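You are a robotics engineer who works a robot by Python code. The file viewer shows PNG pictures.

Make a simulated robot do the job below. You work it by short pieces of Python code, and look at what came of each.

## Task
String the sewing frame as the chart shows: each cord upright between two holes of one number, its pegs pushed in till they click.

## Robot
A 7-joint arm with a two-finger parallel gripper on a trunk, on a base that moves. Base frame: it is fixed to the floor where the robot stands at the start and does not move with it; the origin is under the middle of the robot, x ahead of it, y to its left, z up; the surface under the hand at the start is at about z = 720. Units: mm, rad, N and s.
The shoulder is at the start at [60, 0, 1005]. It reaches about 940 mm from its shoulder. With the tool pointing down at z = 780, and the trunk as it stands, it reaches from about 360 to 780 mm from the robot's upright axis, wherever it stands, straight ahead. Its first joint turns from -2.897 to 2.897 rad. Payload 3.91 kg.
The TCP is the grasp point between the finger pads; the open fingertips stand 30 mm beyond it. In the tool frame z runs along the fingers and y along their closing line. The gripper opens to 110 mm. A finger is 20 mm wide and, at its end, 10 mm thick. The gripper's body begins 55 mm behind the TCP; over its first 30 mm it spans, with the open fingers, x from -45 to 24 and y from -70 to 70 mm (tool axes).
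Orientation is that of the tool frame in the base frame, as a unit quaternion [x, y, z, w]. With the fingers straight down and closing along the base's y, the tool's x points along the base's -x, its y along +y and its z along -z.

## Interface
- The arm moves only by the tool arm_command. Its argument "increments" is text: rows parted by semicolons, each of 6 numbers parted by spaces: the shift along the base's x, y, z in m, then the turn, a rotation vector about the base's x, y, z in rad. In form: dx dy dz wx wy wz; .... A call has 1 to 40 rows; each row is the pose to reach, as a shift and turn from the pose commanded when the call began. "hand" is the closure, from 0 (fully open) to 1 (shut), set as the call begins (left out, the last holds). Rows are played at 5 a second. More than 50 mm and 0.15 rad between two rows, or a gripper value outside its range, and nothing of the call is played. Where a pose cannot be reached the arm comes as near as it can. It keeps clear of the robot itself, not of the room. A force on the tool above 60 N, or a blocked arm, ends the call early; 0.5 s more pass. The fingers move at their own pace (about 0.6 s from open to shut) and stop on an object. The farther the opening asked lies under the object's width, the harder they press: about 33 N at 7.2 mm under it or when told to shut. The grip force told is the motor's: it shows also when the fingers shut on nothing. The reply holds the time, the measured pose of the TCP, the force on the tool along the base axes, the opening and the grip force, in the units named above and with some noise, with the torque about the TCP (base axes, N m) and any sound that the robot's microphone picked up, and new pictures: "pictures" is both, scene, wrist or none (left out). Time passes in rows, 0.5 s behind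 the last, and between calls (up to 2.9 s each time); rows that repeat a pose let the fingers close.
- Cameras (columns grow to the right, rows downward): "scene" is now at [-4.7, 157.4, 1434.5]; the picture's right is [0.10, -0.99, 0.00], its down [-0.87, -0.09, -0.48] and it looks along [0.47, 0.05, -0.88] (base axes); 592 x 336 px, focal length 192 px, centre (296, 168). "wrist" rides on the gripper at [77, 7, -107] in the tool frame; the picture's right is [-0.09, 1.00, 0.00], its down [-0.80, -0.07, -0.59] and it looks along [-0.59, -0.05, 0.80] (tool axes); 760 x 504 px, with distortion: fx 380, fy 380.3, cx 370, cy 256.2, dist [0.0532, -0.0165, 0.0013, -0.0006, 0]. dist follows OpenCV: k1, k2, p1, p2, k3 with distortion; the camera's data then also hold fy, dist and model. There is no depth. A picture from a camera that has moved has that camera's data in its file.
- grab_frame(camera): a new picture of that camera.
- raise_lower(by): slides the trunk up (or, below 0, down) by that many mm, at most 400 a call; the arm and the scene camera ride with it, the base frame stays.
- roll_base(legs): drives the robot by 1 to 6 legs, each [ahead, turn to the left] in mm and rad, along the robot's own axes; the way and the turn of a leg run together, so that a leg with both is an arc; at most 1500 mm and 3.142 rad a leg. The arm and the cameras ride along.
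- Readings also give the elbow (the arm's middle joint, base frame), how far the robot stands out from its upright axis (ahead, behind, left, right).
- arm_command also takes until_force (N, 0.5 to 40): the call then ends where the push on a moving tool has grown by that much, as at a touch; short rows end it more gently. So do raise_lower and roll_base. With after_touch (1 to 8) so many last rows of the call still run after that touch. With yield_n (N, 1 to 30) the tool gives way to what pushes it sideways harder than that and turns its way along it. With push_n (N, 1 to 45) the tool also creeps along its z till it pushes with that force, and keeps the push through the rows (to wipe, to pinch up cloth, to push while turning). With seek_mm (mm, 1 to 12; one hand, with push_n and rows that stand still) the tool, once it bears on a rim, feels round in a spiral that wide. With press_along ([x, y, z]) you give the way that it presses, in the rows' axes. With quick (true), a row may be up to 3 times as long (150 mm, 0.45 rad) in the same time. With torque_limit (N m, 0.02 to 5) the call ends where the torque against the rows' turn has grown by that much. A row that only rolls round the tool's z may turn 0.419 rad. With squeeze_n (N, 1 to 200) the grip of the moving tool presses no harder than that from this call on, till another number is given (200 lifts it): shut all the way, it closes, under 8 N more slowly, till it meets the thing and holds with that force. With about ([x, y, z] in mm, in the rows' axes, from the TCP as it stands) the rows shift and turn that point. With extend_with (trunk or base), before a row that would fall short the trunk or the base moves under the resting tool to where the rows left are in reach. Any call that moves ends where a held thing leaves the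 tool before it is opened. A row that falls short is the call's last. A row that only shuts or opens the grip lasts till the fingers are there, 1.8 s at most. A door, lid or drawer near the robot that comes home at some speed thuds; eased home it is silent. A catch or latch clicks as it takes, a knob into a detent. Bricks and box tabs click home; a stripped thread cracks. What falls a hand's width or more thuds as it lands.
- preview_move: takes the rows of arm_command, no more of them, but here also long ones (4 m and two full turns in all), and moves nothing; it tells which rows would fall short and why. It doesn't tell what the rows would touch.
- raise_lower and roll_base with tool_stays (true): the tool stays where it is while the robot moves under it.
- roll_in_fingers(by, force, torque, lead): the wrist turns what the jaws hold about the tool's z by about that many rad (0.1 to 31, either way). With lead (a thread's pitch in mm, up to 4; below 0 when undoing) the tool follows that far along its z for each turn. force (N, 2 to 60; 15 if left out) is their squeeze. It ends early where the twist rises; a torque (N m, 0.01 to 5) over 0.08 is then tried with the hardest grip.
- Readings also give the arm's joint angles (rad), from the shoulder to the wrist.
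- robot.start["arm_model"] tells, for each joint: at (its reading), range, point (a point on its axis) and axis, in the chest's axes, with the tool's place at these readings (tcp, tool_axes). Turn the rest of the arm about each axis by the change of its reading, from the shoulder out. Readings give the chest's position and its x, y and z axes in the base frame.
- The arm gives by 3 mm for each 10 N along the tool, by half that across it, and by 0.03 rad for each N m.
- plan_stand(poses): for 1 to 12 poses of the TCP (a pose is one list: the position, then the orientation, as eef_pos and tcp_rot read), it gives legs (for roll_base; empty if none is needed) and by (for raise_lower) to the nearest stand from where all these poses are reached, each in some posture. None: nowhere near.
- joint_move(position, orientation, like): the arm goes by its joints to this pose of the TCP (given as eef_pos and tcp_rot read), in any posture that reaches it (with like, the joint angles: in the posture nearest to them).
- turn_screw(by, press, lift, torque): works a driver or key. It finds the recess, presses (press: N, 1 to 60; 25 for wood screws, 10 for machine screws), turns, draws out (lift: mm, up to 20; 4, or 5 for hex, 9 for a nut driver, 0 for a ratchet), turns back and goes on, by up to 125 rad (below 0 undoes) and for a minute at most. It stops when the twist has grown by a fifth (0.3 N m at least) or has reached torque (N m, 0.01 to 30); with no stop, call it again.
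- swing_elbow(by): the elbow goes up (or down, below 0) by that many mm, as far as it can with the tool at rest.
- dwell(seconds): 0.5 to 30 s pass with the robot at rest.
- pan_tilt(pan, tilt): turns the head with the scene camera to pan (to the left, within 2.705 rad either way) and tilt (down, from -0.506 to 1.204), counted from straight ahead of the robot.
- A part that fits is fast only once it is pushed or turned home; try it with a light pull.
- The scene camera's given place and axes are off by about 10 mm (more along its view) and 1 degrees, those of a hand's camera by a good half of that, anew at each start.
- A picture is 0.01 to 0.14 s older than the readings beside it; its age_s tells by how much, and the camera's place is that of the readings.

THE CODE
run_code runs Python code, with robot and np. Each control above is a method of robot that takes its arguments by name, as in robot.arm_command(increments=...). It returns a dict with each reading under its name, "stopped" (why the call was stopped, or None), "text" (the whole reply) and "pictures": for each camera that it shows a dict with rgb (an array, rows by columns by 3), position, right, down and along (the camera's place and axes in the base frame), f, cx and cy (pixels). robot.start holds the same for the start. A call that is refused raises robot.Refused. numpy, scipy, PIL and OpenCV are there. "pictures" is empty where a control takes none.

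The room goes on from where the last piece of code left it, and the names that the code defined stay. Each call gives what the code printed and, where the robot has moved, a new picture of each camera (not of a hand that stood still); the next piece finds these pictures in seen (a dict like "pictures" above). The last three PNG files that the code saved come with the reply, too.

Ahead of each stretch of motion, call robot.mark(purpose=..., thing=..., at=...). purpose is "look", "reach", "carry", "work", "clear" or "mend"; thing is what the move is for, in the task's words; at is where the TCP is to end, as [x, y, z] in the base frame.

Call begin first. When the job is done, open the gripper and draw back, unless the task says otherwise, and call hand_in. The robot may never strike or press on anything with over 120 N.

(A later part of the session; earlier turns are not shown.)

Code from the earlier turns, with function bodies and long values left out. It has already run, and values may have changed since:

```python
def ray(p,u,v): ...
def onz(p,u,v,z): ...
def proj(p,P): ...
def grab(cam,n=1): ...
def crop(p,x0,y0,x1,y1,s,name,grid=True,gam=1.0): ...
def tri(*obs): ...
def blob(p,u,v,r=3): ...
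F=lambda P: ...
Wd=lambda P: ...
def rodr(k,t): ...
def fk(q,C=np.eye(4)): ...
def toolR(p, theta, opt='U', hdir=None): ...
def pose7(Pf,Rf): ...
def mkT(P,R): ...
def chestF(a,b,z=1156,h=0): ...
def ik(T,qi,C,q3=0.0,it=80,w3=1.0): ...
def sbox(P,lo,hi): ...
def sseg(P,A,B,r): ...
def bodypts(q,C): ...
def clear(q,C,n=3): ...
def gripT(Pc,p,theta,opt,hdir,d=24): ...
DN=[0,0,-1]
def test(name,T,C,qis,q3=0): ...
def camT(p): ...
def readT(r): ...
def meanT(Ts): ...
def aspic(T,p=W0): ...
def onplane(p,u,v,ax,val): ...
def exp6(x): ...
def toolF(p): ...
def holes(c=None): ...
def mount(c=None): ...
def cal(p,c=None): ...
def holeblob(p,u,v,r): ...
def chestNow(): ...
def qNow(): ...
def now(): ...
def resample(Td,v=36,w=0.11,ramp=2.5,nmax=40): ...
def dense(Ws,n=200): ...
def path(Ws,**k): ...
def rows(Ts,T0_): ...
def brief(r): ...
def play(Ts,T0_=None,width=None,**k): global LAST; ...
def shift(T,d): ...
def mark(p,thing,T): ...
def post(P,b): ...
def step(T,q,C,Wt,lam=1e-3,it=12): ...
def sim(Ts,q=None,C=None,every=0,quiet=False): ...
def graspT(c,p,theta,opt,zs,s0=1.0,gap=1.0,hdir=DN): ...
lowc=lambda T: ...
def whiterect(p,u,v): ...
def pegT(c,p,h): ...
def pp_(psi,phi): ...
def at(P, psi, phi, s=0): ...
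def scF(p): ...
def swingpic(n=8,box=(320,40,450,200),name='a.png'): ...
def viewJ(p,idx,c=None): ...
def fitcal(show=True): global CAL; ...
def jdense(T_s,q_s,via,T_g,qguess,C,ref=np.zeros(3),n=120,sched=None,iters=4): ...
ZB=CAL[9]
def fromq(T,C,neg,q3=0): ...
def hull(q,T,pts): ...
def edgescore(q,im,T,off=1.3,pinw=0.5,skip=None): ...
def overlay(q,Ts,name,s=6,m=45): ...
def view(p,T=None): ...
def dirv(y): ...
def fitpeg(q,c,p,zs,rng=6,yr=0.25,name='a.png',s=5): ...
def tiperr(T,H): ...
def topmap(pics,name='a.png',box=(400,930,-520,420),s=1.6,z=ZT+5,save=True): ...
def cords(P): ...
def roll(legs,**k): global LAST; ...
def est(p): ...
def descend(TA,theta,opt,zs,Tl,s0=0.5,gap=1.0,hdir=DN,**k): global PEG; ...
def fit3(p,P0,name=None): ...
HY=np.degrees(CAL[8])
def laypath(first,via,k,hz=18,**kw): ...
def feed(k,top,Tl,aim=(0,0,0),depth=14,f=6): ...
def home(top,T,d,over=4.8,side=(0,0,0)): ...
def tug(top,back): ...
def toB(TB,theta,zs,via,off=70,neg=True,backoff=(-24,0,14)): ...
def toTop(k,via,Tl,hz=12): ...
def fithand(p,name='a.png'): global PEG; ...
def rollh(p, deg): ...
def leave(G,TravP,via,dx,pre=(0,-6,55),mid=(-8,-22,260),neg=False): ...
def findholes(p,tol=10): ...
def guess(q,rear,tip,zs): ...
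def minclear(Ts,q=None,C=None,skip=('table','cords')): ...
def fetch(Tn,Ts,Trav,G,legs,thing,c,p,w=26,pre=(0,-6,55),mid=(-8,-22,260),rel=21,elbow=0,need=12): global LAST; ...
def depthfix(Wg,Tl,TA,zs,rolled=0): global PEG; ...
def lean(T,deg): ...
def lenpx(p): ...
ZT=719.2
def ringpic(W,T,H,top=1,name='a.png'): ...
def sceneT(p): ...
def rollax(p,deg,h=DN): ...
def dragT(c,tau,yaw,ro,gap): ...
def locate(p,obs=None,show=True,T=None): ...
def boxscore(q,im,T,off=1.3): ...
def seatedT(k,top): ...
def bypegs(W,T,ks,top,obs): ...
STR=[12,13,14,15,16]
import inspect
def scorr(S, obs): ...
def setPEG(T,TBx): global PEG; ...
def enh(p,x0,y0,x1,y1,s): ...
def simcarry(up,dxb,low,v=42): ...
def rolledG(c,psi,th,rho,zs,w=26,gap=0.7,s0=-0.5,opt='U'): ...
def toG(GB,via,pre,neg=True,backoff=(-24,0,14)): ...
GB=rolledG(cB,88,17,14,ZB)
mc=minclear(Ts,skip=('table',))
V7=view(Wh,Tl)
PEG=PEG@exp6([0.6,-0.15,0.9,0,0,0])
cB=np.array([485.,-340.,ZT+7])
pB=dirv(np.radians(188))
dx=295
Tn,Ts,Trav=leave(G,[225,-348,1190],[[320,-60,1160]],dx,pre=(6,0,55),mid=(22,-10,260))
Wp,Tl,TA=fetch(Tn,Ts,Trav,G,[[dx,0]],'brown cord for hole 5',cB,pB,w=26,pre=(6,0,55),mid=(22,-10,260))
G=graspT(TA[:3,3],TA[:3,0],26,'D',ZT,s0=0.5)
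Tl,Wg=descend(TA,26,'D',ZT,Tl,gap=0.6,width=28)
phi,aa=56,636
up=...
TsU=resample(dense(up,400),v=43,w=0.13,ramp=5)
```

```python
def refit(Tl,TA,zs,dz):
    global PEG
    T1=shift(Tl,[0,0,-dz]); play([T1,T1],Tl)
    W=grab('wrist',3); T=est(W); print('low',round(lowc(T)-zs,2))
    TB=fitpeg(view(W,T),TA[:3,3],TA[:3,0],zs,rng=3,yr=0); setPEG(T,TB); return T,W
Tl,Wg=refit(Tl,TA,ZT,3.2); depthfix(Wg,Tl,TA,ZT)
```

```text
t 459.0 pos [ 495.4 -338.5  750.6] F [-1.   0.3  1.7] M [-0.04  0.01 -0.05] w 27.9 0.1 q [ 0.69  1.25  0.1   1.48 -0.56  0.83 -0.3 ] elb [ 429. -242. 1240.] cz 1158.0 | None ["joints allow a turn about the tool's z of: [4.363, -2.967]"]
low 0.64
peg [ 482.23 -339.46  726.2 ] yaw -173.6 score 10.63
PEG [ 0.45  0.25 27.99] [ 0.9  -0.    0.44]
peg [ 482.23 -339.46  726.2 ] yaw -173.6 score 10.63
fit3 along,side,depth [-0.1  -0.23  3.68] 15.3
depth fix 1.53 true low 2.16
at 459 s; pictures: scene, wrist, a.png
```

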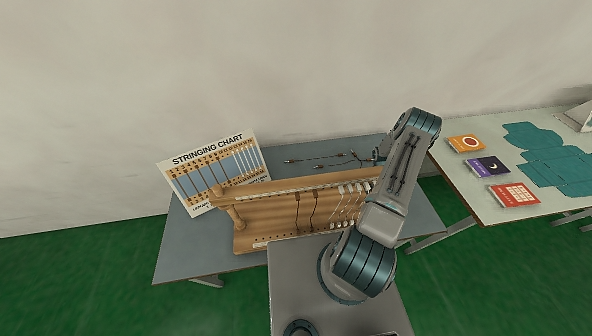

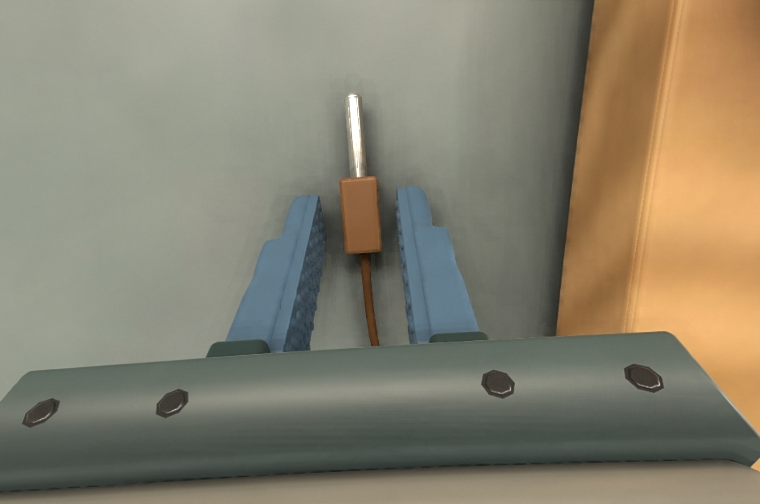

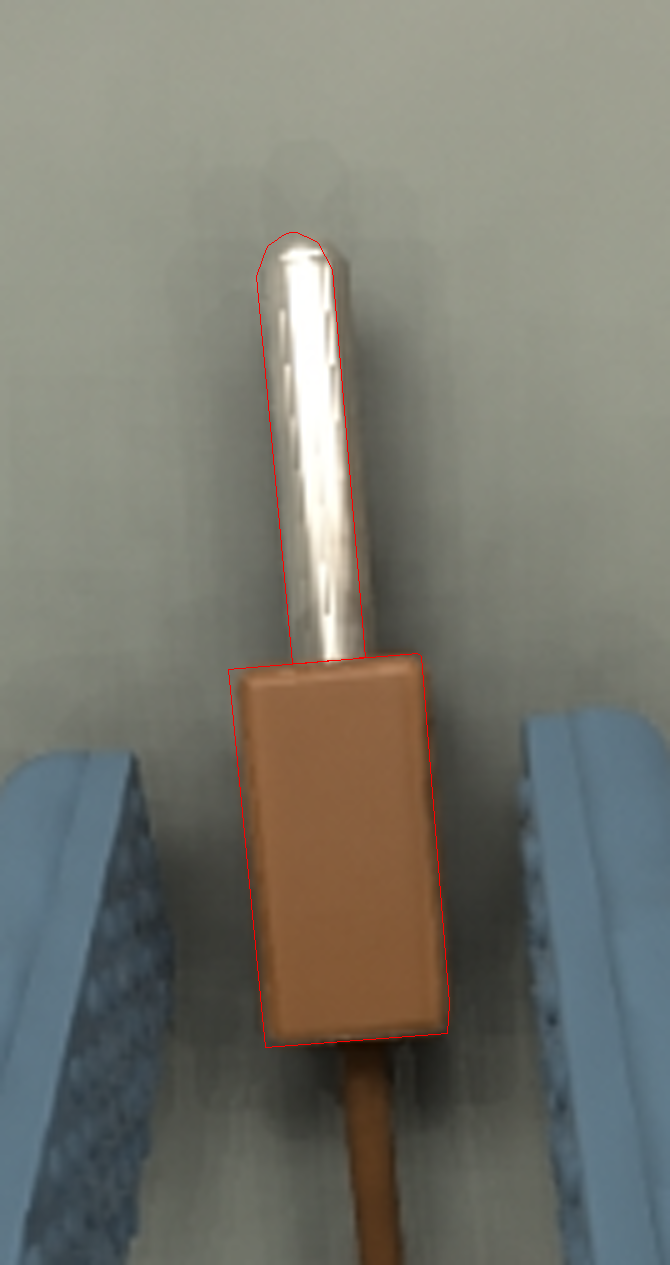

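```python
PEG=PEG@exp6([0,0,-0.7,0,0,0])
phi,aa=55,640
up=[Tl,shift(Tl,[4,-1,25]),at([610,-330,890],184,14,-14),at([735,-318,1035],180,40,-14),at([720,-290,1200],180,48,-14),at([690,-120,1388],180,phi,-14),at([678,100,1425],180,phi,-14),at([aa,268,1425],180,phi,-14)]
TsU=resample(dense(up,400),v=43,w=0.13,ramp=5); sim(TsU); assert minclear(TsU)>=12 and len(TsU)<=36
mark('carry','brown cord to hole 5',at(holes()[4],180,90,14))
play([Tl]*4+TsU,Tl,width=0)
S=grab('scene',1); crop(S,150,0,450,260,3,'b.png')
```

```text
rows 34 end q [-0.04  0.31  0.87  1.16 -0.61  1.42  0.81] max dq 0.12 err 0.0 lim 0.59 ['hand-board 16@0', 'fore-bar 39@0', 'fore-postR 47@0', 'upper-postR 53@0', 'flange-board 61@0']
t 467.1 pos [ 621.   269.2 1437.4] F [-1.1 -0.1 -0.7] M [0.   0.01 0.04] w 12.7 33.0 q [-0.08  0.3   0.82  1.16 -0.59  1.41  0.8 ] elb [ 283.   33. 1513.] cz 1157.1 | None ["joints allow a turn about the tool's z of: [2.269, -4.014]"]
at 468 s; pictures: scene, wrist, b.png
```

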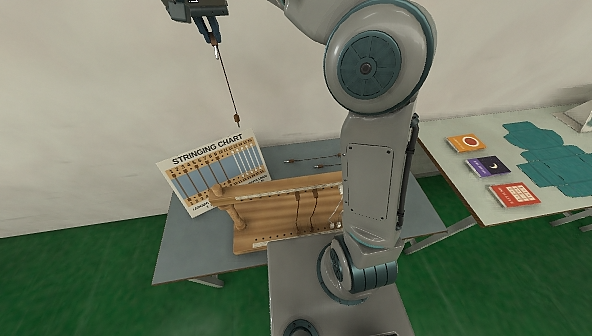

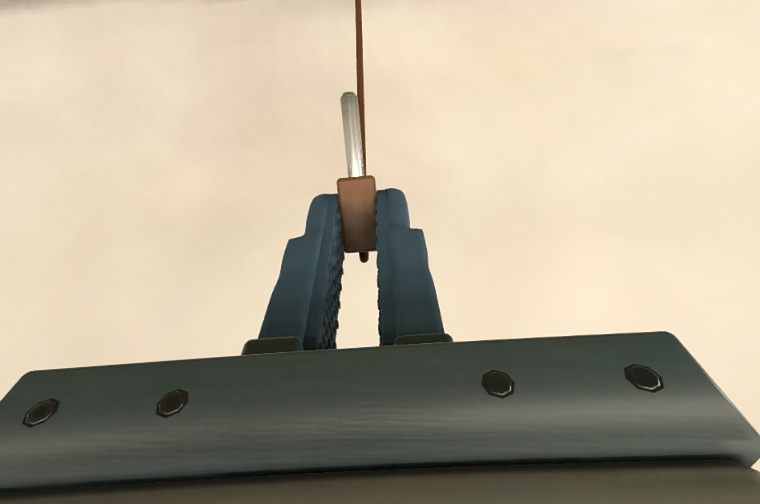

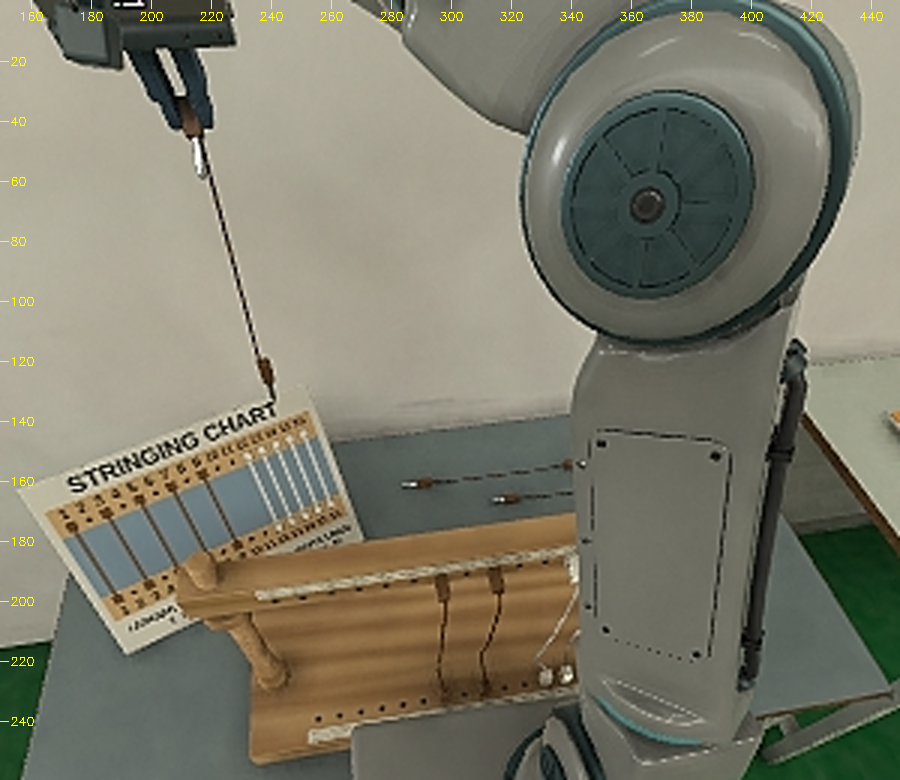

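```python
dxb=-224-chestNow()[0,3]; roll([[dxb,0]])
Tn=now(); print((Tn@PEG@np.array([-14,0,0,1]))[:3])
Td=resample(dense([Tn,at([318,310,1290],180,44,-14),at([340,366,1120],180,28,-14)],200),v=34,w=0.12,ramp=5); sim(Td); assert minclear(Td)>=12
play(Td,Tn)
LAST=robot.dwell(seconds=3); brief(LAST)
swingpic(6,(300,20,450,220))
```

```text
t 474.3 pos [ 311.7  275.  1435.7] F [ 0.3  0.3 -0.3] M [ 0.02 -0.03 -0.05] w 12.7 32.8 q [-0.07  0.3   0.82  1.16 -0.59  1.41  0.8 ] elb [ -27.   38. 1513.] cz 1157.0 | None []
base [-223.95    2.6  1157.  ] -0.017
[ 331.93  273.44 1422.74]
rows 13 end q [-0.24  0.78  0.77  1.26 -0.56  1.28  0.99] max dq 0.08 err 0.0 lim 0.61 ['hand-postL 95@12', 'flange-postL 122@12', 'hand-bar 127@12', 'flange-bar 147@12', 'cam-postL 176@12']
t 478.8 pos [ 328.9  366.6 1141.4] F [ 0.5 -0.8 -0.3] M [ 0.03  0.04 -0.02] w 12.7 33.4 q [-0.26  0.77  0.74  1.25 -0.54  1.28  0.97] elb [ 108.   94. 1409.] cz 1156.5 | None ["joints allow a turn about the tool's z of: [2.269, -4.189]"]
t 482.5 pos [ 328.7  366.6 1141.8] F [-0.  -0.1  0.4] M [-0.01 -0.04  0.  ] w 12.7 33.3 q [-0.26  0.77  0.74  1.25 -0.54  1.28  0.97] elb [ 109.   94. 1410.] cz 1156.5 | None ['mean force: [0.06, -0.03, -0.19]']
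at 483 s; pictures: scene, wrist, a.png
```

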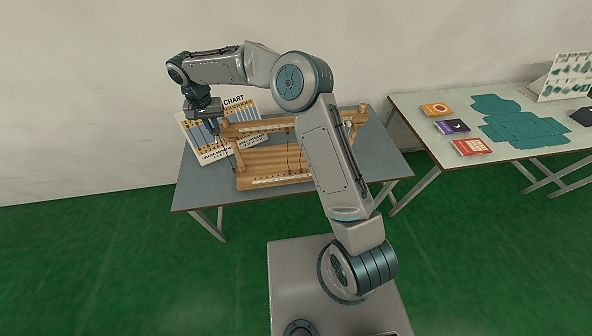

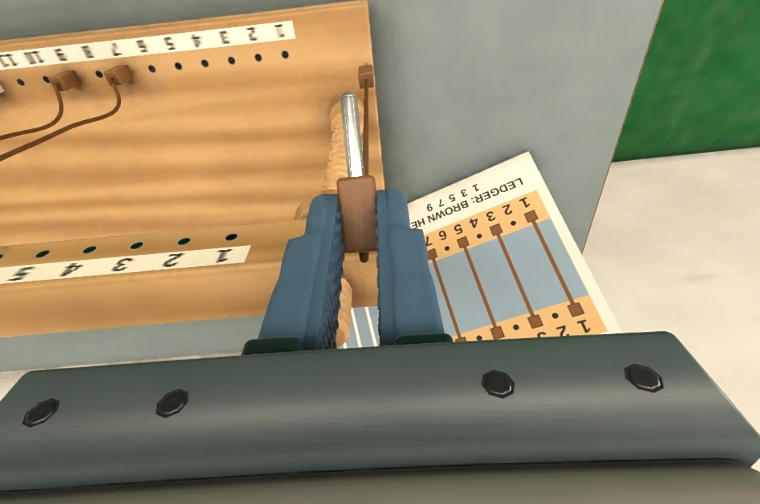

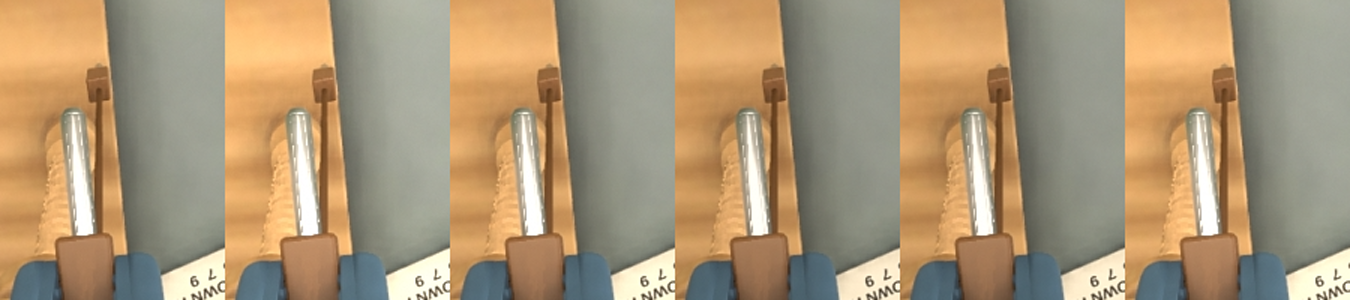

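```python
W=grab('wrist',2); T_=locate(W); q=view(W,T_); ex=(T_@PEG@np.array([-14,0,0,1]))[:3]; print(ex,onz(q,366.5,63.5,ex[2]-316),onz(q,365.5,81,ex[2]-259))
Tn,Ts=laypath([at([348,358,1095],180,28,-14),at([344,335,1085],180,28,-14),at([336,305,1076],180,29,-14),at([328,277,1058],180,33,-14)],[[325,245,1018],[338,208,968],[362,175,915],[362,152,868]],5,hz=18,v=22)
print(minclear(Ts,skip=('table',)))
for T in Ts[::2]: print((T@PEG@np.array([-14,0,0,1]))[:3].round(), (T@PEG)[:3,0].round(2))
```

```text
holes [1, 2, 3, 4, 5, 6, 8, 11, 1, 2, 3, 4, 5] shift [-0.87 -0.15  0.77] [-0.83  0.73  0.65] rms px 0.04
[ 340.88  366.92 1120.53] [343.86 367.73 804.53] [345.8  366.65 861.53]
rows 30 end q [-0.15  1.19  0.33  2.21  0.35 -1.43 -0.24] max dq 0.18 err 0.0 lim 0.32 ['hand-cords 2@17', 'flange-cords 28@16', 'hand-bar 41@11', 'hand-postL 58@7', 'flange-bar 58@14']
2
[ 342.  367. 1119.] [-0.88 -0.   -0.47]
[ 345.  365. 1108.] [-0.88 -0.   -0.47]
[ 346.  342. 1087.] [-0.88  0.   -0.47]
[ 335.  302. 1075.] [-0.87  0.   -0.49]
[ 327.  272. 1051.] [-0.84  0.02 -0.54]
[ 325.  252. 1027.] [-0.83  0.11 -0.55]
[ 326.  235. 1005.] [-0.8   0.25 -0.55]
[332. 220. 985.] [-0.75  0.41 -0.52]
[343. 201. 957.] [-0.62  0.53 -0.58]
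[358. 185. 932.] [-0.48  0.52 -0.71]
[362. 170. 907.] [-0.34  0.45 -0.83]
[362. 155. 881.] [-0.21  0.33 -0.92]
[359. 152. 861.] [-0.09  0.18 -0.98]
[344. 156. 849.] [-0.03  0.05 -1.  ]
[337. 158. 845.] [-0.  0. -1.]
at 483 s; pictures: none, as the robot has not moved
```

```python
src=inspect.getsource(jdense).replace('def jdense(','def jdense2(').replace('iters=4)','iters=4,bump=(0,0,0))').replace('*gq[i];','*gq[i]+np.array(bump)*np.sin(np.pi*t[i])**1.5;')
exec(src)
def laypath2(first,via,k,bump,hz=18,quiet=True,**kw):
    Tn=now(); C=chestNow(); D1=dense([Tn]+first,120); q1=sim(D1[::4],quiet=True); Hov=at(holes()[k-1]+[0,0,hz],180+HY,90,43.7)
    D2=jdense2(D1[-1],q1,via,Hov,fromq(Hov,C,True),C,(PEG@np.array([-14,0,0,1]))[:3],n=60,iters=3,bump=bump)
    Ts=resample(D1+D2[1:],**{**dict(v=22,w=0.1,ramp=5),**kw}); sim(Ts,quiet=quiet); return Tn,Ts
first=[at([348,358,1095],180,28,-14),at([344,335,1085],180,28,-14),at([336,305,1076],180,29,-14),at([328,277,1058],180,33,-14)]; via=[[325,245,1018],[338,208,968],[362,175,915],[362,152,868]]
for b5,b7 in ((0,0.5),(0.5,0),(0,-0.5),(-0.5,0),(-0.4,0.9)):
    Tn,Ts=laypath2(first,via,5,(b5,0,b7),quiet=False); print(b5,b7,minclear(Ts,skip=('table',)),np.round([max(abs(T[2,1]) for T in Ts),max(abs(T[0,1]) for T in Ts)],2))
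```

```text
rows 35 end q [-0.32  1.15  0.17  2.21  0.4  -1.37 -0.07] max dq 0.17 err 0.0 lim 0.33 ['hand-cords 16@21', 'hand-bar 24@16', 'flange-cords 31@18', 'hand-postL 58@7', 'flange-bar 59@16']
0 0.5 16 [0.7  0.51]
rows 36 end q [-0.21  1.17  0.28  2.21  0.37 -1.41 -0.18] max dq 0.13 err 0.0 lim 0.34 ['hand-cords 16@24', 'hand-bar 22@17', 'flange-cords 29@18', 'flange-bar 53@16', 'hand-postL 58@7']
0.5 0 16 [0.68 0.48]
rows 30 end q [ 0.    1.25  0.48  2.21  0.3  -1.49 -0.4 ] max dq 0.17 err 0.0 lim 0.32 ['hand-cords -5@17', 'flange-cords 23@16', 'hand-bar 25@14', 'flange-bar 55@15', 'hand-postL 58@7']
0 -0.5 -5 [0.49 0.45]
rows 29 end q [-0.12  1.2   0.36  2.21  0.34 -1.44 -0.27] max dq 0.18 err 0.0 lim 0.32 ['hand-cords -6@19', 'flange-cords 19@17', 'hand-bar 27@14', 'hand-postL 58@7', 'wrist-cords 58@17']
-0.5 0 -6 [0.44 0.41]
rows 35 end q [-0.46  1.13  0.04  2.21  0.43 -1.32  0.05] max dq 0.17 err 0.0 lim 0.33 ['hand-cords 11@20', 'hand-bar 20@18', 'flange-cords 25@18', 'hand-postL 58@7', 'flange-bar 61@16']
-0.4 0.9 11 [0.72 0.55]
at 483 s; pictures: none, as the robot has not moved
```

```python
Tn=now(); C=chestNow(); q0=qNow()
Hov=at(holes()[4]+[0,0,18],180+HY,90,43.7)
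Wc_=first+[at(v,180,ph,-14) for v,ph in zip(via,(42,56,72,85))]+[Hov]
Tc=resample(dense([Tn]+Wc_,300),v=22,w=0.1,ramp=5); sim(Tc,every=2)
for q3 in (0.5,0.3,0.1,-0.2,-0.4):
    qq,e=ik(Tn,q0,C,q3); print(q3,qq.round(2),fk(qq,C)[1][3].round()); sim(Tc,qq)
```

```text
0 [ 328.  367. 1141.] [-0.86  1.54  1.58  0.76 -1.12  1.19  2.39]
2 [ 333.  364. 1128.] [-0.86  1.55  1.57  0.77 -1.13  1.17  2.39]
4 [ 331.  337. 1108.] [-0.79  1.53  1.56  0.88 -1.13  1.09  2.38]
6 [ 320.  297. 1094.] [-0.7   1.45  1.56  1.06 -1.13  0.97  2.38]
8 [ 310.  265. 1066.] [-0.66  1.38  1.52  1.26 -1.23  0.76  2.46]
10 [ 307.  240. 1030.] [-0.68  1.35  1.43  1.43 -1.47  0.54  2.68]
12 [313. 216. 994.] [-0.84  1.33  1.18  1.57 -1.91  0.33  3.  ]
14 [325. 194. 958.] [-0.21  1.94  2.01  1.65 -2.65  1.1   3.  ]
16 [337. 174. 921.] [-0.14  2.06  2.    1.69 -2.86  1.26  3.  ]
18 [337. 154. 882.] [-0.11  2.06  1.85  1.76 -2.86  1.27  3.  ]
20 [323. 154. 852.] [-0.12  2.06  1.75  1.82 -2.86  1.32  3.  ]
22 [312. 158. 844.] [-0.14  2.06  1.72  1.85 -2.86  1.35  3.  ]
rows 24 end q [-0.14  2.06  1.72  1.85 -2.86  1.35  3.  ] max dq 1.42 err 274.4 lim 0.0 ['hand-cords 13@16', 'hand-bar 39@15', 'flange-cords 56@16', 'hand-postL 58@7', 'flange-bar 73@15']
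0.5 [-1.47  1.43  0.5   0.76 -0.37  1.1   1.93] [  26.  190. 1429.]
rows 24 end q [-1.64  2.    0.3   1.71 -0.08 -1.16  2.01] max dq 0.16 err 0.0 lim 0.05 ['hand-cords 17@17', 'hand-bar 57@11', 'hand-postL 58@7', 'flange-cords 61@18', 'flange-bar 80@12']
0.3 [-1.58  1.46  0.3   0.76 -0.22  1.12  1.84] [  13.  210. 1422.]
rows 24 end q [-1.45  1.93  0.49  1.71 -0.08 -1.26  1.79] max dq 0.17 err 0.0 lim 0.13 ['hand-cords 17@17', 'hand-bar 57@11', 'hand-postL 58@7', 'flange-cords 61@18', 'flange-bar 80@12']
0.1 [-1.68  1.51  0.1   0.76 -0.08  1.15  1.75] [   1.  232. 1412.]
rows 24 end q [-1.25  1.89  0.68  1.71 -0.09 -1.34  1.6 ] max dq 0.2 err 0.0 lim 0.17 ['hand-cords 17@17', 'hand-bar 57@11', 'hand-postL 58@7', 'flange-cords 61@18', 'flange-bar 80@12']
-0.2 [-1.81  1.62 -0.2   0.76  0.16  1.24  1.62] [ -16.  268. 1387.]
rows 24 end q [-1.07  1.88  0.86  1.71 -0.12 -1.42  1.44] max dq 0.54 err 0.0 lim 0.18 ['hand-cords 17@17', 'hand-bar 57@11', 'hand-postL 58@7', 'flange-cords 61@18', 'flange-bar 80@12']
-0.4 [-1.88  1.71 -0.4   0.76  0.33  1.32  1.53] [ -24.  292. 1361.]
rows 24 end q [-1.79  2.06  0.16  1.72  2.86  0.9  -0.94] max dq 0.39 err 58.6 lim 0.0 ['hand-cords 17@17', 'hand-bar 57@11', 'hand-postL 58@7', 'flange-cords 61@18', 'flange-bar 80@12']
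at 483 s; pictures: none, as the robot has not moved
```

```python
q0=np.array(robot.start['arm_model']['at'])
qn=qNow(); print(fk(qn,C)[0][:3,3]-Tn[:3,3])
sim(Tc,every=2)
for q3_ in (0.5,0.3,0.1,-0.2,-0.4):
    qq,e=ik(Tn,qn,C,q3_); print(q3_,qq.round(2),fk(qq,C)[1][3].round()); sim(Tc,qq)
```

```text
[0.06 1.37 1.3 ]
0 [ 328.  367. 1141.] [-0.25  0.77  0.74  1.26 -0.54  1.27  0.97]
2 [ 333.  364. 1128.] [-0.25  0.79  0.73  1.26 -0.55  1.25  0.97]
4 [ 331.  337. 1108.] [-0.19  0.76  0.72  1.38 -0.55  1.17  0.96]
6 [ 320.  297. 1094.] [-0.1   0.69  0.72  1.55 -0.55  1.05  0.95]
8 [ 310.  265. 1066.] [-0.06  0.62  0.68  1.76 -0.65  0.84  1.04]
10 [ 307.  240. 1030.] [-0.09  0.59  0.59  1.93 -0.89  0.62  1.25]
12 [313. 216. 994.] [-0.19  0.59  0.41  2.06 -1.38  0.43  1.74]
14 [325. 194. 958.] [-0.24  0.67  0.31  2.14 -2.09  0.5   2.42]
16 [337. 174. 921.] [-0.19  0.81  0.33  2.18 -2.48  0.78  2.73]
18 [337. 154. 882.] [-0.17  0.98  0.3   2.2  -2.69  1.1   2.89]
20 [323. 154. 852.] [-0.2   1.13  0.27  2.2  -2.76  1.33  2.95]
22 [312. 158. 844.] [-0.22  1.17  0.27  2.2  -2.77  1.4   2.97]
rows 24 end q [-0.22  1.17  0.27  2.21 -2.77  1.41  2.97] max dq 0.38 err 0.0 lim 0.03 ['hand-cords 17@17', 'hand-bar 57@11', 'hand-postL 58@7', 'flange-cords 61@18', 'flange-bar 80@12']
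0.5 [-0.38  0.71  0.5   1.26 -0.37  1.23  0.87] [  86.  115. 1422.]
rows 24 end q [-0.25  1.16  0.24  2.21 -2.76  1.39  3.  ] max dq 0.63 err 3.2 lim 0.0 ['hand-cords 17@17', 'hand-bar 57@11', 'hand-postL 58@7', 'flange-cords 61@18', 'flange-bar 80@12']
0.3 [-0.49  0.68  0.3   1.26 -0.23  1.2   0.78] [  69.  133. 1429.]
rows 24 end q [-1.45  1.62 -0.9   2.21  0.3  -0.83  1.3 ] max dq 0.53 err 0.0 lim 0.36 ['hand-cords 17@17', 'hand-bar 57@11', 'hand-postL 58@7', 'flange-cords 61@18', 'flange-bar 80@12']
0.1 [-0.6   0.67  0.1   1.26 -0.09  1.19  0.7 ] [  54.  151. 1432.]
rows 24 end q [-1.36  1.51 -0.81  2.21  0.37 -0.88  1.11] max dq 0.27 err 0.0 lim 0.36 ['hand-cords 17@17', 'hand-bar 57@11', 'hand-postL 58@7', 'flange-cords 61@18', 'flange-bar 80@12']
-0.2 [-0.78  0.67 -0.2   1.26  0.11  1.19  0.57] [  33.  180. 1431.]
rows 24 end q [-1.1   1.31 -0.58  2.21  0.45 -1.02  0.72] max dq 0.16 err 0.0 lim 0.36 ['hand-cords 17@17', 'hand-bar 57@11', 'hand-postL 58@7', 'flange-cords 61@18', 'flange-bar 80@12']
-0.4 [-0.9   0.7  -0.4   1.26  0.25  1.2   0.48] [  20.  200. 1426.]
rows 24 end q [-0.91  1.21 -0.39  2.21  0.47 -1.11  0.49] max dq 0.17 err 0.0 lim 0.36 ['hand-cords 17@17', 'hand-bar 57@11', 'hand-postL 58@7', 'flange-cords 61@18', 'flange-bar 80@12']
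at 483 s; pictures: none, as the robot has not moved
```

```python
def laypath3(first,via,k,bump=(0,0,0),sched=None,hz=18,**kw):
    Tn=now(); C=chestNow(); D1=dense([Tn]+first,120); q1=sim(D1[::4],quiet=True); Hov=at(holes()[k-1]+[0,0,hz],180+HY,90,43.7)
    D2=jdense2(D1[-1],q1,via,Hov,fromq(Hov,C,True),C,(PEG@np.array([-14,0,0,1]))[:3],n=80,iters=3,bump=bump,sched=sched)
    Ts=resample(D1+D2[1:],**{**dict(v=22,w=0.11,ramp=5),**kw}); sim(Ts); return Tn,Ts
for via_,sch in (([[320,250,1018],[322,220,965],[350,190,915],[360,156,868]],([0,0.3,0.6,1],[0,0.45,0.88,1])),
                 ([[320,250,1018],[322,220,965],[350,190,915],[360,156,868]],None),
                 ([[320,252,1018],[324,228,965],[352,200,915],[360,160,868]],([0,0.3,0.65,1],[0,0.38,0.85,1]))):
    Tn,Ts=laypath3(first,via_,5,sched=sch); print(minclear(Ts,skip=('table',)))
```

```text
rows 29 end q [-0.19  1.18  0.3   2.21  0.36 -1.42 -0.2 ] max dq 0.21 err 0.0 lim 0.22 ['hand-cords 33@23', 'hand-bar 48@10', 'hand-postL 58@7', 'flange-cords 63@14', 'flange-bar 76@12']
33
rows 28 end q [-0.17  1.18  0.32  2.21  0.36 -1.42 -0.22] max dq 0.2 err 0.0 lim 0.32 ['hand-cords 9@17', 'flange-cords 42@14', 'hand-bar 45@10', 'hand-postL 58@7', 'flange-bar 65@12']
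9
rows 29 end q [-0.19  1.18  0.3   2.21  0.36 -1.42 -0.2 ] max dq 0.21 err 0.0 lim 0.27 ['hand-cords 28@22', 'hand-bar 46@11', 'flange-cords 56@14', 'hand-postL 58@7', 'flange-bar 70@13']
28
at 483 s; pictures: none, as the robot has not moved
```

```python
Tn,Ts=laypath3(first,[[320,250,1018],[322,220,965],[350,190,915],[360,156,868]],5,sched=([0,0.3,0.6,1],[0,0.45,0.88,1])); assert minclear(Ts,skip=('table',))>=25
play(Ts,Tn)
Wh=grab('wrist',3); Tl=locate(Wh); H=holes()[4]; fithand(Wh); P3=fit3(Wh,PEG); print(tiperr(Tl,H))
S=grab('scene',4); crop(S,230,150,310,200,12,'b.png')
```

```text
rows 29 end q [-0.19  1.18  0.3   2.21  0.36 -1.42 -0.2 ] max dq 0.21 err 0.0 lim 0.22 ['hand-cords 33@23', 'hand-bar 48@10', 'hand-postL 58@7', 'flange-cords 63@14', 'flange-bar 76@12']
t 489.0 pos [310.6 158.1 845. ] F [1.  0.7 0.5] M [ 0.02 -0.   -0.01] w 12.7 33.1 q [-0.45  1.13  0.05  2.21  0.43 -1.31  0.04] elb [ 160.  153. 1284.] cz 1156.7 | None ["joints allow a turn about the tool's z of: [4.538, -4.363]"]
holes [3, 4, 5, 6, 8] shift [ 0.24 -0.59 -0.81] [-0.3   0.02  0.57] rms px 0.39
in hand along, side [ 0.6 -0.6] 16.47
fit3 along,side,depth [-0.1   0.06 -0.05] 16.7
[-1.29 -1.63 17.24]
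at 489 s; pictures: scene, wrist, a.png, b.png
```

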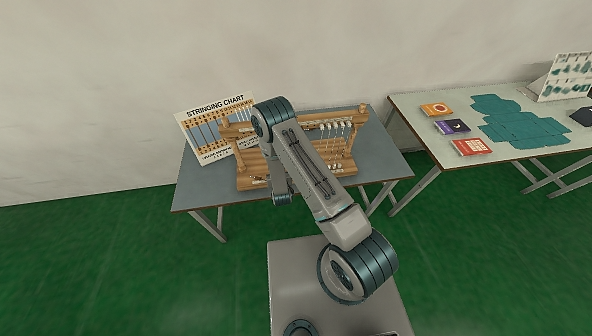

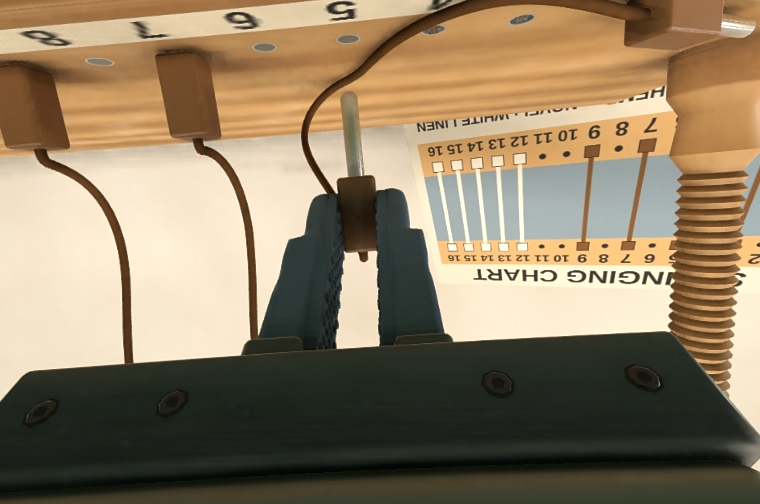

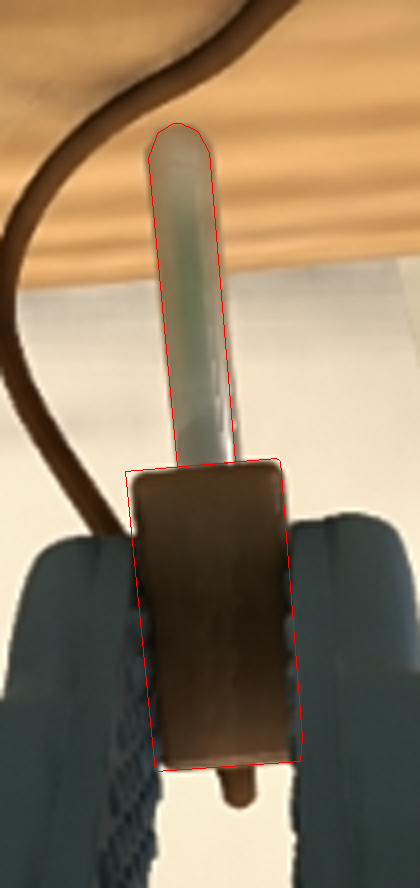

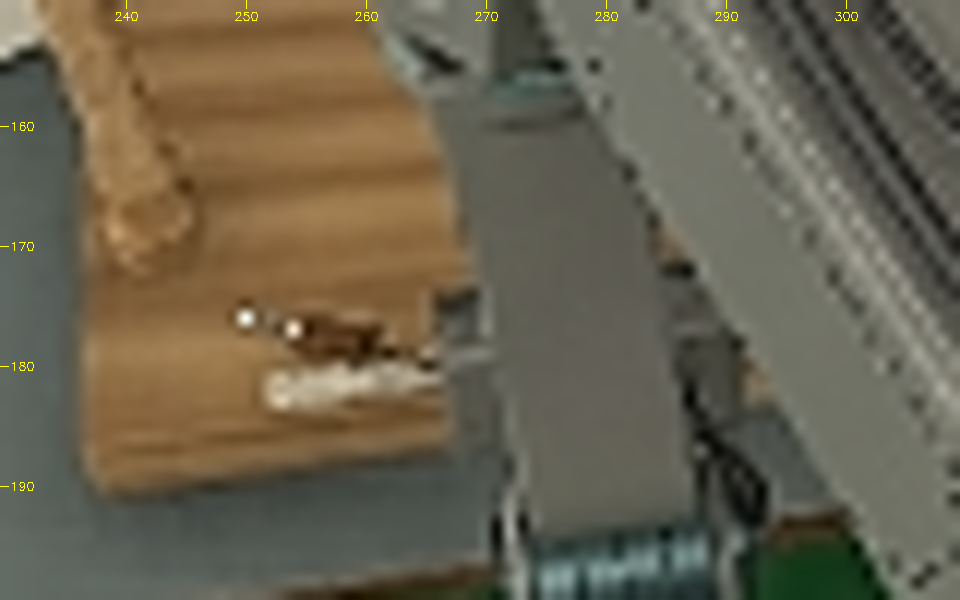

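```python
obs=[o for o in findholes(Wh) if o[0]!=3]; Tl=locate(Wh,obs); print(tiperr(Tl,H)); q=view(Wh,Tl)
for uv in [(335,88),(352,78),(368,65),(385,48),(405,34),(430,22)]: print(uv,(onz(q,*uv,ZB+1.6)-H).round(1))
print('B',onz(q,645,15,ZB+7),onz(q,752,29,ZB+7))
```

```text
holes [3, 5, 6, 8] shift [ 0.16 -0.54 -0.75] [-0.11  0.04  1.03] rms px 0.06
[-1.37 -1.57 17.31]
(335, 88) [ 59.2 -11.3   1.5]
(352, 78) [44.  -1.6  1.5]
(368, 65) [26.7  6.4  1.5]
(385, 48) [ 8.2 13.3  1.5]
(405, 34) [-3.5 19.9  1.5]
(430, 22) [-11.4  27.4   1.5]
B [324.05 251.67 776.17] [350.69 307.08 776.17]
at 489 s; pictures: none, as the robot has not moved
```

```python
def fmag(ax):
    import re
    return abs(float(np.array(LAST[[k for k in LAST if 'force' in k.lower() and np.size(LAST[k])==3][0]])@ax))
print([k for k in LAST])
mark('work','brown cord peg into low hole 5',at(holes()[4]-[0,0,29.7],180+HY,90,43.7))
ok,T,d=feed(5,0,Tl,aim=(-0.5,0.4,0))
if ok:
    home(0,T,d,over=3.8)
    if 'snap' in LAST['text']:
        Fz=fmag(np.array([0,0,1.])); print(Fz); tug(0,float(np.clip((Fz+5)/2.6,6,10)))
S=grab('scene',6); crop(S,240,160,290,190,16,'a.png')
```

```text
['stopped', 'text', 'clock', 'eef_pos', 'tcp_rot', 'ft_force', 'ft_torque', 'gripper_width', 'grasp_force', 'joint angles', 'elbow', "joints allow a turn about the tool's z of", 'trunk travel left (down, up)', 'robot x, y, heading', 'stands out', 'chest position', 'chest axes', 'head pan, tilt', 'pictures']
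t 491.0 pos [311.9 159.9 813.7] F [ 0.2 -0.5  2. ] M [-0.01 -0.   -0.05] w 12.7 32.8 q [-0.45  1.22  0.05  2.14  0.43 -1.34  0.05] elb [ 170.  161. 1250.] cz 1156.8 | None ["joints allow a turn about the tool's z of: [4.363, -4.189]"]
tip [  0.73   0.72 -12.68]
t 492.6 pos [311.6 159.9 797.4] F [-2.2 -1.1 13.8] M [ 0.01 -0.18 -0.05] w 12.7 32.9 q [-0.46  1.27  0.05  2.1   0.42 -1.36  0.06] elb [ 170.  160. 1235.] cz 1155.3 | None ["joints allow a turn about the tool's z of: [4.363, -4.014]", 'heard: snap']
13.8
t 493.3 pos [312.1 159.9 797.8] F [ 1.  -1.  -4.3] M [ 0.03 -0.01  0.02] w 12.7 33.5 q [-0.45  1.26  0.05  2.11  0.42 -1.35  0.06] elb [ 172.  163. 1236.] cz 1155.5 | None ["joints allow a turn about the tool's z of: [4.363, -4.014]"]
at 493 s; pictures: scene, wrist, a.png
```

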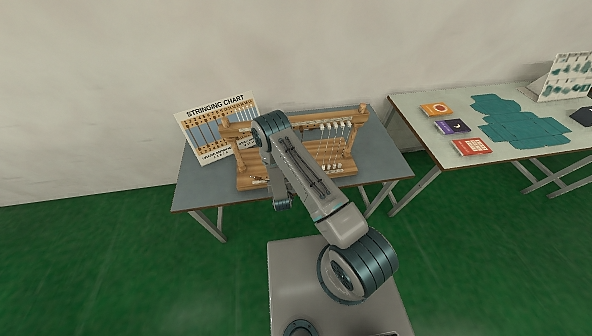

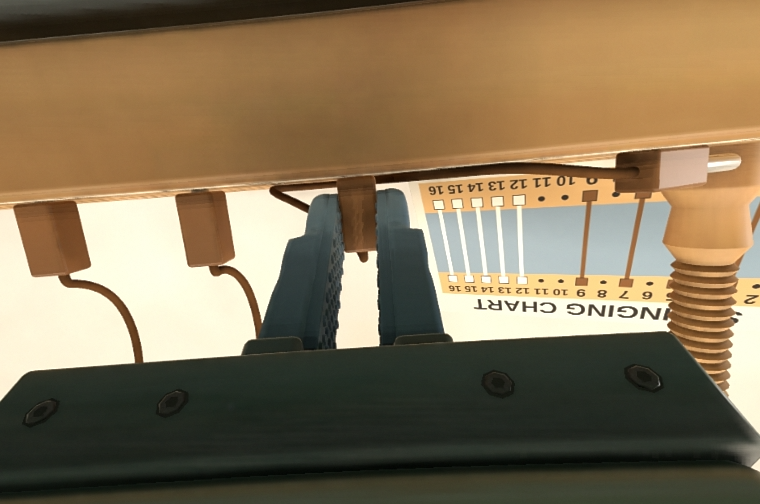

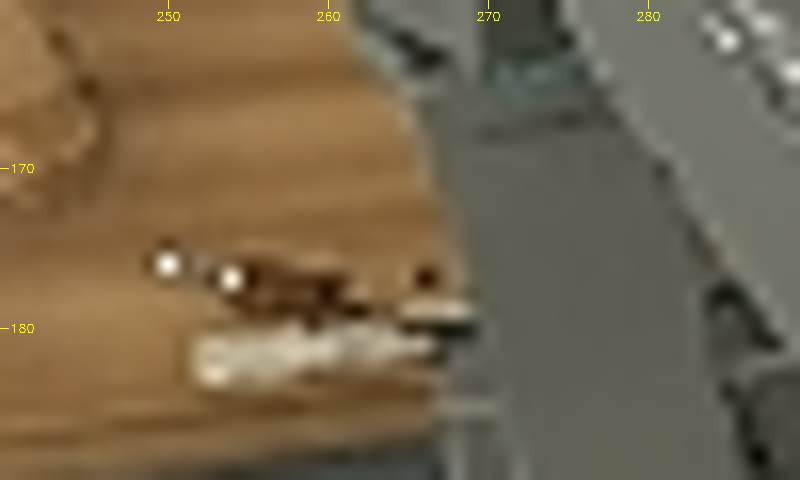

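```python
TB=pegT([331,265.5,ZB+7],dirv(np.radians(65)),DN)
Tn,Ts,GB=toB(TB,18,ZB,[[275,190,850],[292,225,872]],off=58,neg=True); mc=minclear(Ts,skip=('table',)); print(mc); assert mc>=15
mark('reach','free peg of brown cord 5',GB)
play([shift(Tn,[0,0,-0.8])]*3+Ts,Tn,width=21)
Wp=grab('wrist',3); Tl=locate(Wp); q=view(Wp,Tl)
crop(Wp,280,60,440,240,6,'a.png')
```

```text
rows 19 end q [-0.45  0.89 -0.06  1.86 -2.1  -0.29  1.42] max dq 0.21 err 0.0 lim 0.26 ['wrist-cords 6@13', 'fore-cords 13@13', 'hand-cords 14@10', 'flange-cords 20@13', 'wrist-bar 37@15']
rows 4 end q [-0.43  1.05 -0.01  1.74 -2.05 -0.24  1.36] max dq 0.06 err 0.0 lim 0.72 ['wrist-bar 29@2', 'fore-bar 36@2', 'wrist-cords 40@0', 'cam-cords 40@2', 'flange-bar 43@2']
6
Traceback (most recent call last):
  File "code165", line 2, in <module>
    Tn,Ts,GB=toB(TB,18,ZB,[[275,190,850],[292,225,872]],off=58,neg=True); mc=minclear(Ts,skip=('table',)); print(mc); assert mc>=15
                                                                                                                             ^^^^^^
AssertionError
at 493 s; pictures: none, as the robot has not moved
```

```python
def toG3(GB,via,pre,neg=True,backoff=(-24,0,14),bump=(0,0,0),sched=None,w=0.13):
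    PB=shift(GB,pre); Tn=now(); C=chestNow(); back=shift(Tn,backoff)
    D1=dense([Tn,back],20); D2=jdense2(back,sim(D1[::5],quiet=True),via,PB,fromq(PB,C,neg),C,n=80,iters=3,bump=bump,sched=sched); Ts=resample(D1+D2[1:],w=w); q=sim(Ts); sim(path([PB,GB]),q); return Tn,Ts
GB=graspT(TB[:3,3],TB[:3,0],16,'U',ZB,s0=0.5); pre_=np.array([-12,0,58])-10*TB[:3,0]
for via_,bump,neg in (([[255,200,850],[268,240,872]],(0,0,0),True),([[265,200,850],[280,240,872]],(0,0.25,0),True),([[265,200,850],[280,240,872]],(0,0,0),False)):
    Tn,Ts=toG3(GB,via_,pre_,neg,bump=bump); print(minclear(Ts,skip=('table',)))
```

```text
rows 20 end q [-0.49  0.89 -0.08  1.85 -2.21 -0.3   1.55] max dq 0.21 err 0.0 lim 0.24 ['wrist-cords 15@14', 'fore-cords 22@14', 'flange-cords 29@14', 'hand-cords 34@11', 'wrist-bar 37@18']
rows 4 end q [-0.46  1.05 -0.04  1.72 -2.17 -0.27  1.51] max dq 0.06 err 0.0 lim 0.66 ['wrist-bar 25@2', 'fore-bar 32@2', 'flange-bar 39@2', 'cam-cords 41@3', 'wrist-cords 45@2']
15
rows 20 end q [-0.44  0.89 -0.02  1.85 -2.33 -0.27  1.65] max dq 0.23 err 0.0 lim 0.26 ['wrist-cords 17@14', 'fore-cords 24@14', 'hand-cords 30@11', 'flange-cords 31@14', 'wrist-bar 37@17']
rows 4 end q [-0.42  1.05  0.01  1.72 -2.3  -0.23  1.61] max dq 0.06 err 0.0 lim 0.54 ['wrist-bar 25@2', 'fore-bar 32@2', 'flange-bar 39@2', 'cam-cords 41@3', 'wrist-cords 45@2']
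17
rows 16 end q [-0.38  0.89  0.06  1.85  0.63  0.24 -1.34] max dq 0.16 err 0.0 lim 0.31 ['wrist-bar 37@15', 'fore-bar 44@15', 'flange-bar 47@15', 'wrist-cords 47@15', 'hand-bar 48@14']
rows 4 end q [-0.37  1.05  0.08  1.72  0.64  0.2  -1.37] max dq 0.06 err 0.0 lim 0.73 ['wrist-bar 26@2', 'fore-bar 33@2', 'flange-bar 40@2', 'cam-cords 41@3', 'wrist-cords 45@2']
37
at 493 s; pictures: none, as the robot has not moved
```

```python
assert minclear(Ts,skip=('table',))>=30
mark('reach','free peg of brown cord 5',GB)
play([shift(Tn,[0,0,-0.8])]*3+Ts,Tn,width=21)
Wp=grab('wrist',3); Tl=locate(Wp); q=view(Wp,Tl)
crop(Wp,280,60,440,240,6,'a.png')
```

```text
t 498.2 pos [311.8 249.2 863.1] F [-0.2  0.2  0.1] M [-0.03  0.01  0.01] w 20.9 0.1 q [-0.32  0.9   0.14  1.84  0.4   0.21 -1.13] elb [ 142.   98. 1363.] cz 1155.8 | None ["joints allow a turn about the tool's z of: [4.887, -3.316]"]
holes [3] shift [ 0.41 -1.13 -0.19] [ 0.33  0.34 -0.03] rms px 0.03
at 498 s; pictures: scene, wrist, a.png
```

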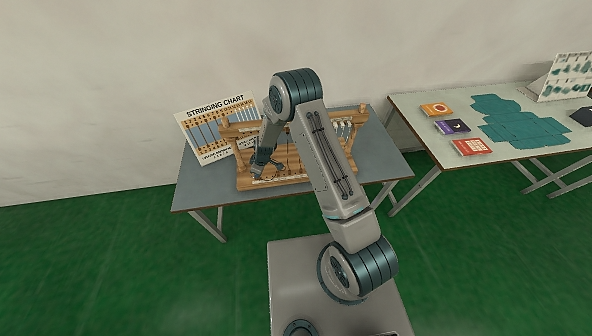

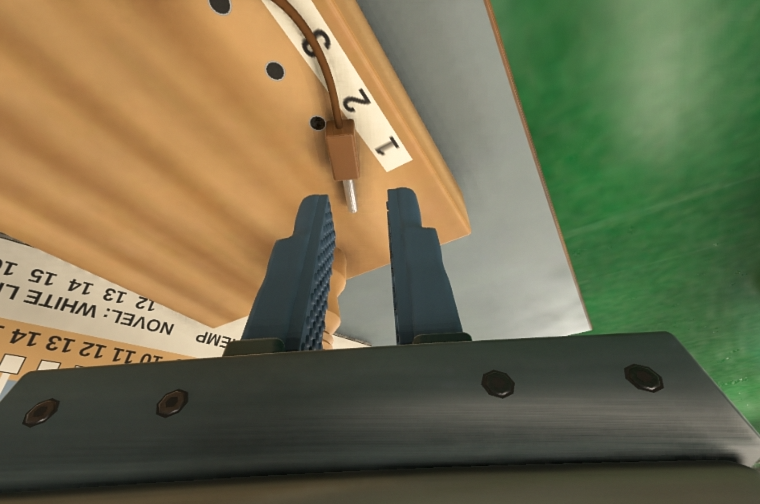

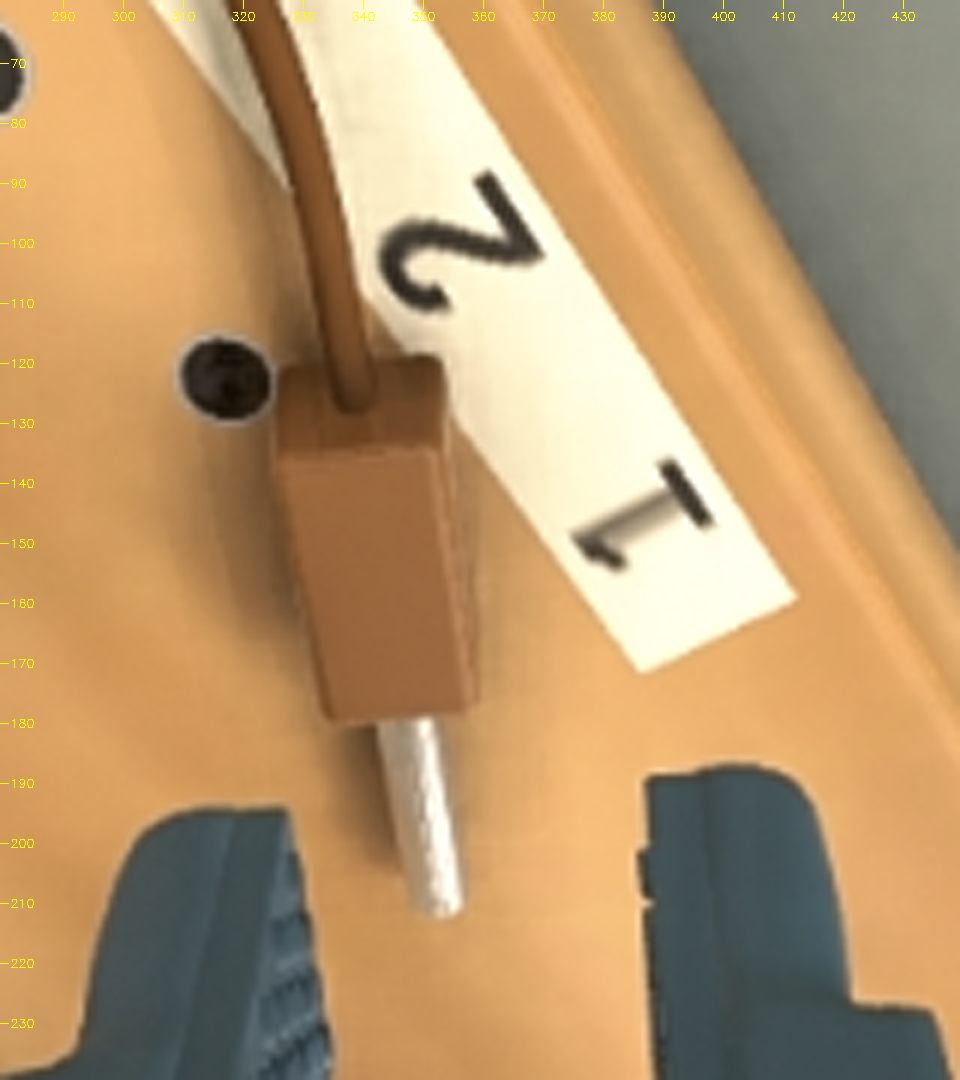

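```python
def corners(q,uvs,zs):
    tp=np.array([onz(q,u,v,zs+14) for u,v in uvs]); cc=tp.mean(0)-[0,0,7]; pp=(tp[2]+tp[3]-tp[0]-tp[1]); L=np.linalg.norm(pp)/2; pp/=np.linalg.norm(pp)
    print('corners',cc.round(1),np.degrees(np.arctan2(pp[1],pp[0])).round(1),'len',L.round(1)); return pegT(cc,pp,DN)
TB=corners(q,[(325.3,135.3),(352.3,133.3),(357.2,178),(333,180)],ZB)
G=graspT(TB[:3,3],TB[:3,0],16,'U',ZB,s0=-0.5); print(minclear(path([Tl,G]))); assert minclear(path([Tl,G]))>=12
Tl,Wg=descend(TB,16,'U',ZB,Tl,s0=-0.5,gap=0.8,width=28)
T2=locate(Wg); print('low',lowc(T2)-ZB); setPEG(T2,TB); overlay(view(Wg,T2),[TB],'b.png',6)
```

```text
corners [330.3 263.5 776.2] 63.0 len 27.1
28
t 499.3 pos [325.8 259.1 801.5] F [-0.1 -0.3 -0.8] M [ 0.   -0.01  0.01] w 28.0 0.1 q [-0.32  1.06  0.15  1.73  0.39  0.16 -1.12] elb [ 165.  111. 1309.] cz 1155.8 | None ["joints allow a turn about the tool's z of: [4.887, -3.316]"]
err [-0.65  2.25 -0.33] low 0.46
peg [330.9  266.52 776.17] yaw 63.9 score 9.92
in hand [-2.63 -0.83 26.86] [-0.96  0.01  0.28] s0 -1.6
holes [3, 4] shift [-0.37 -1.87  0.34] [ 0.12  0.3  -0.11] rms px 0.06
low 0.8010632823920787
PEG [-1.47  0.25 26.87] [-0.96 -0.    0.28]
at 499 s; pictures: scene, wrist, a.png, b.png
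```

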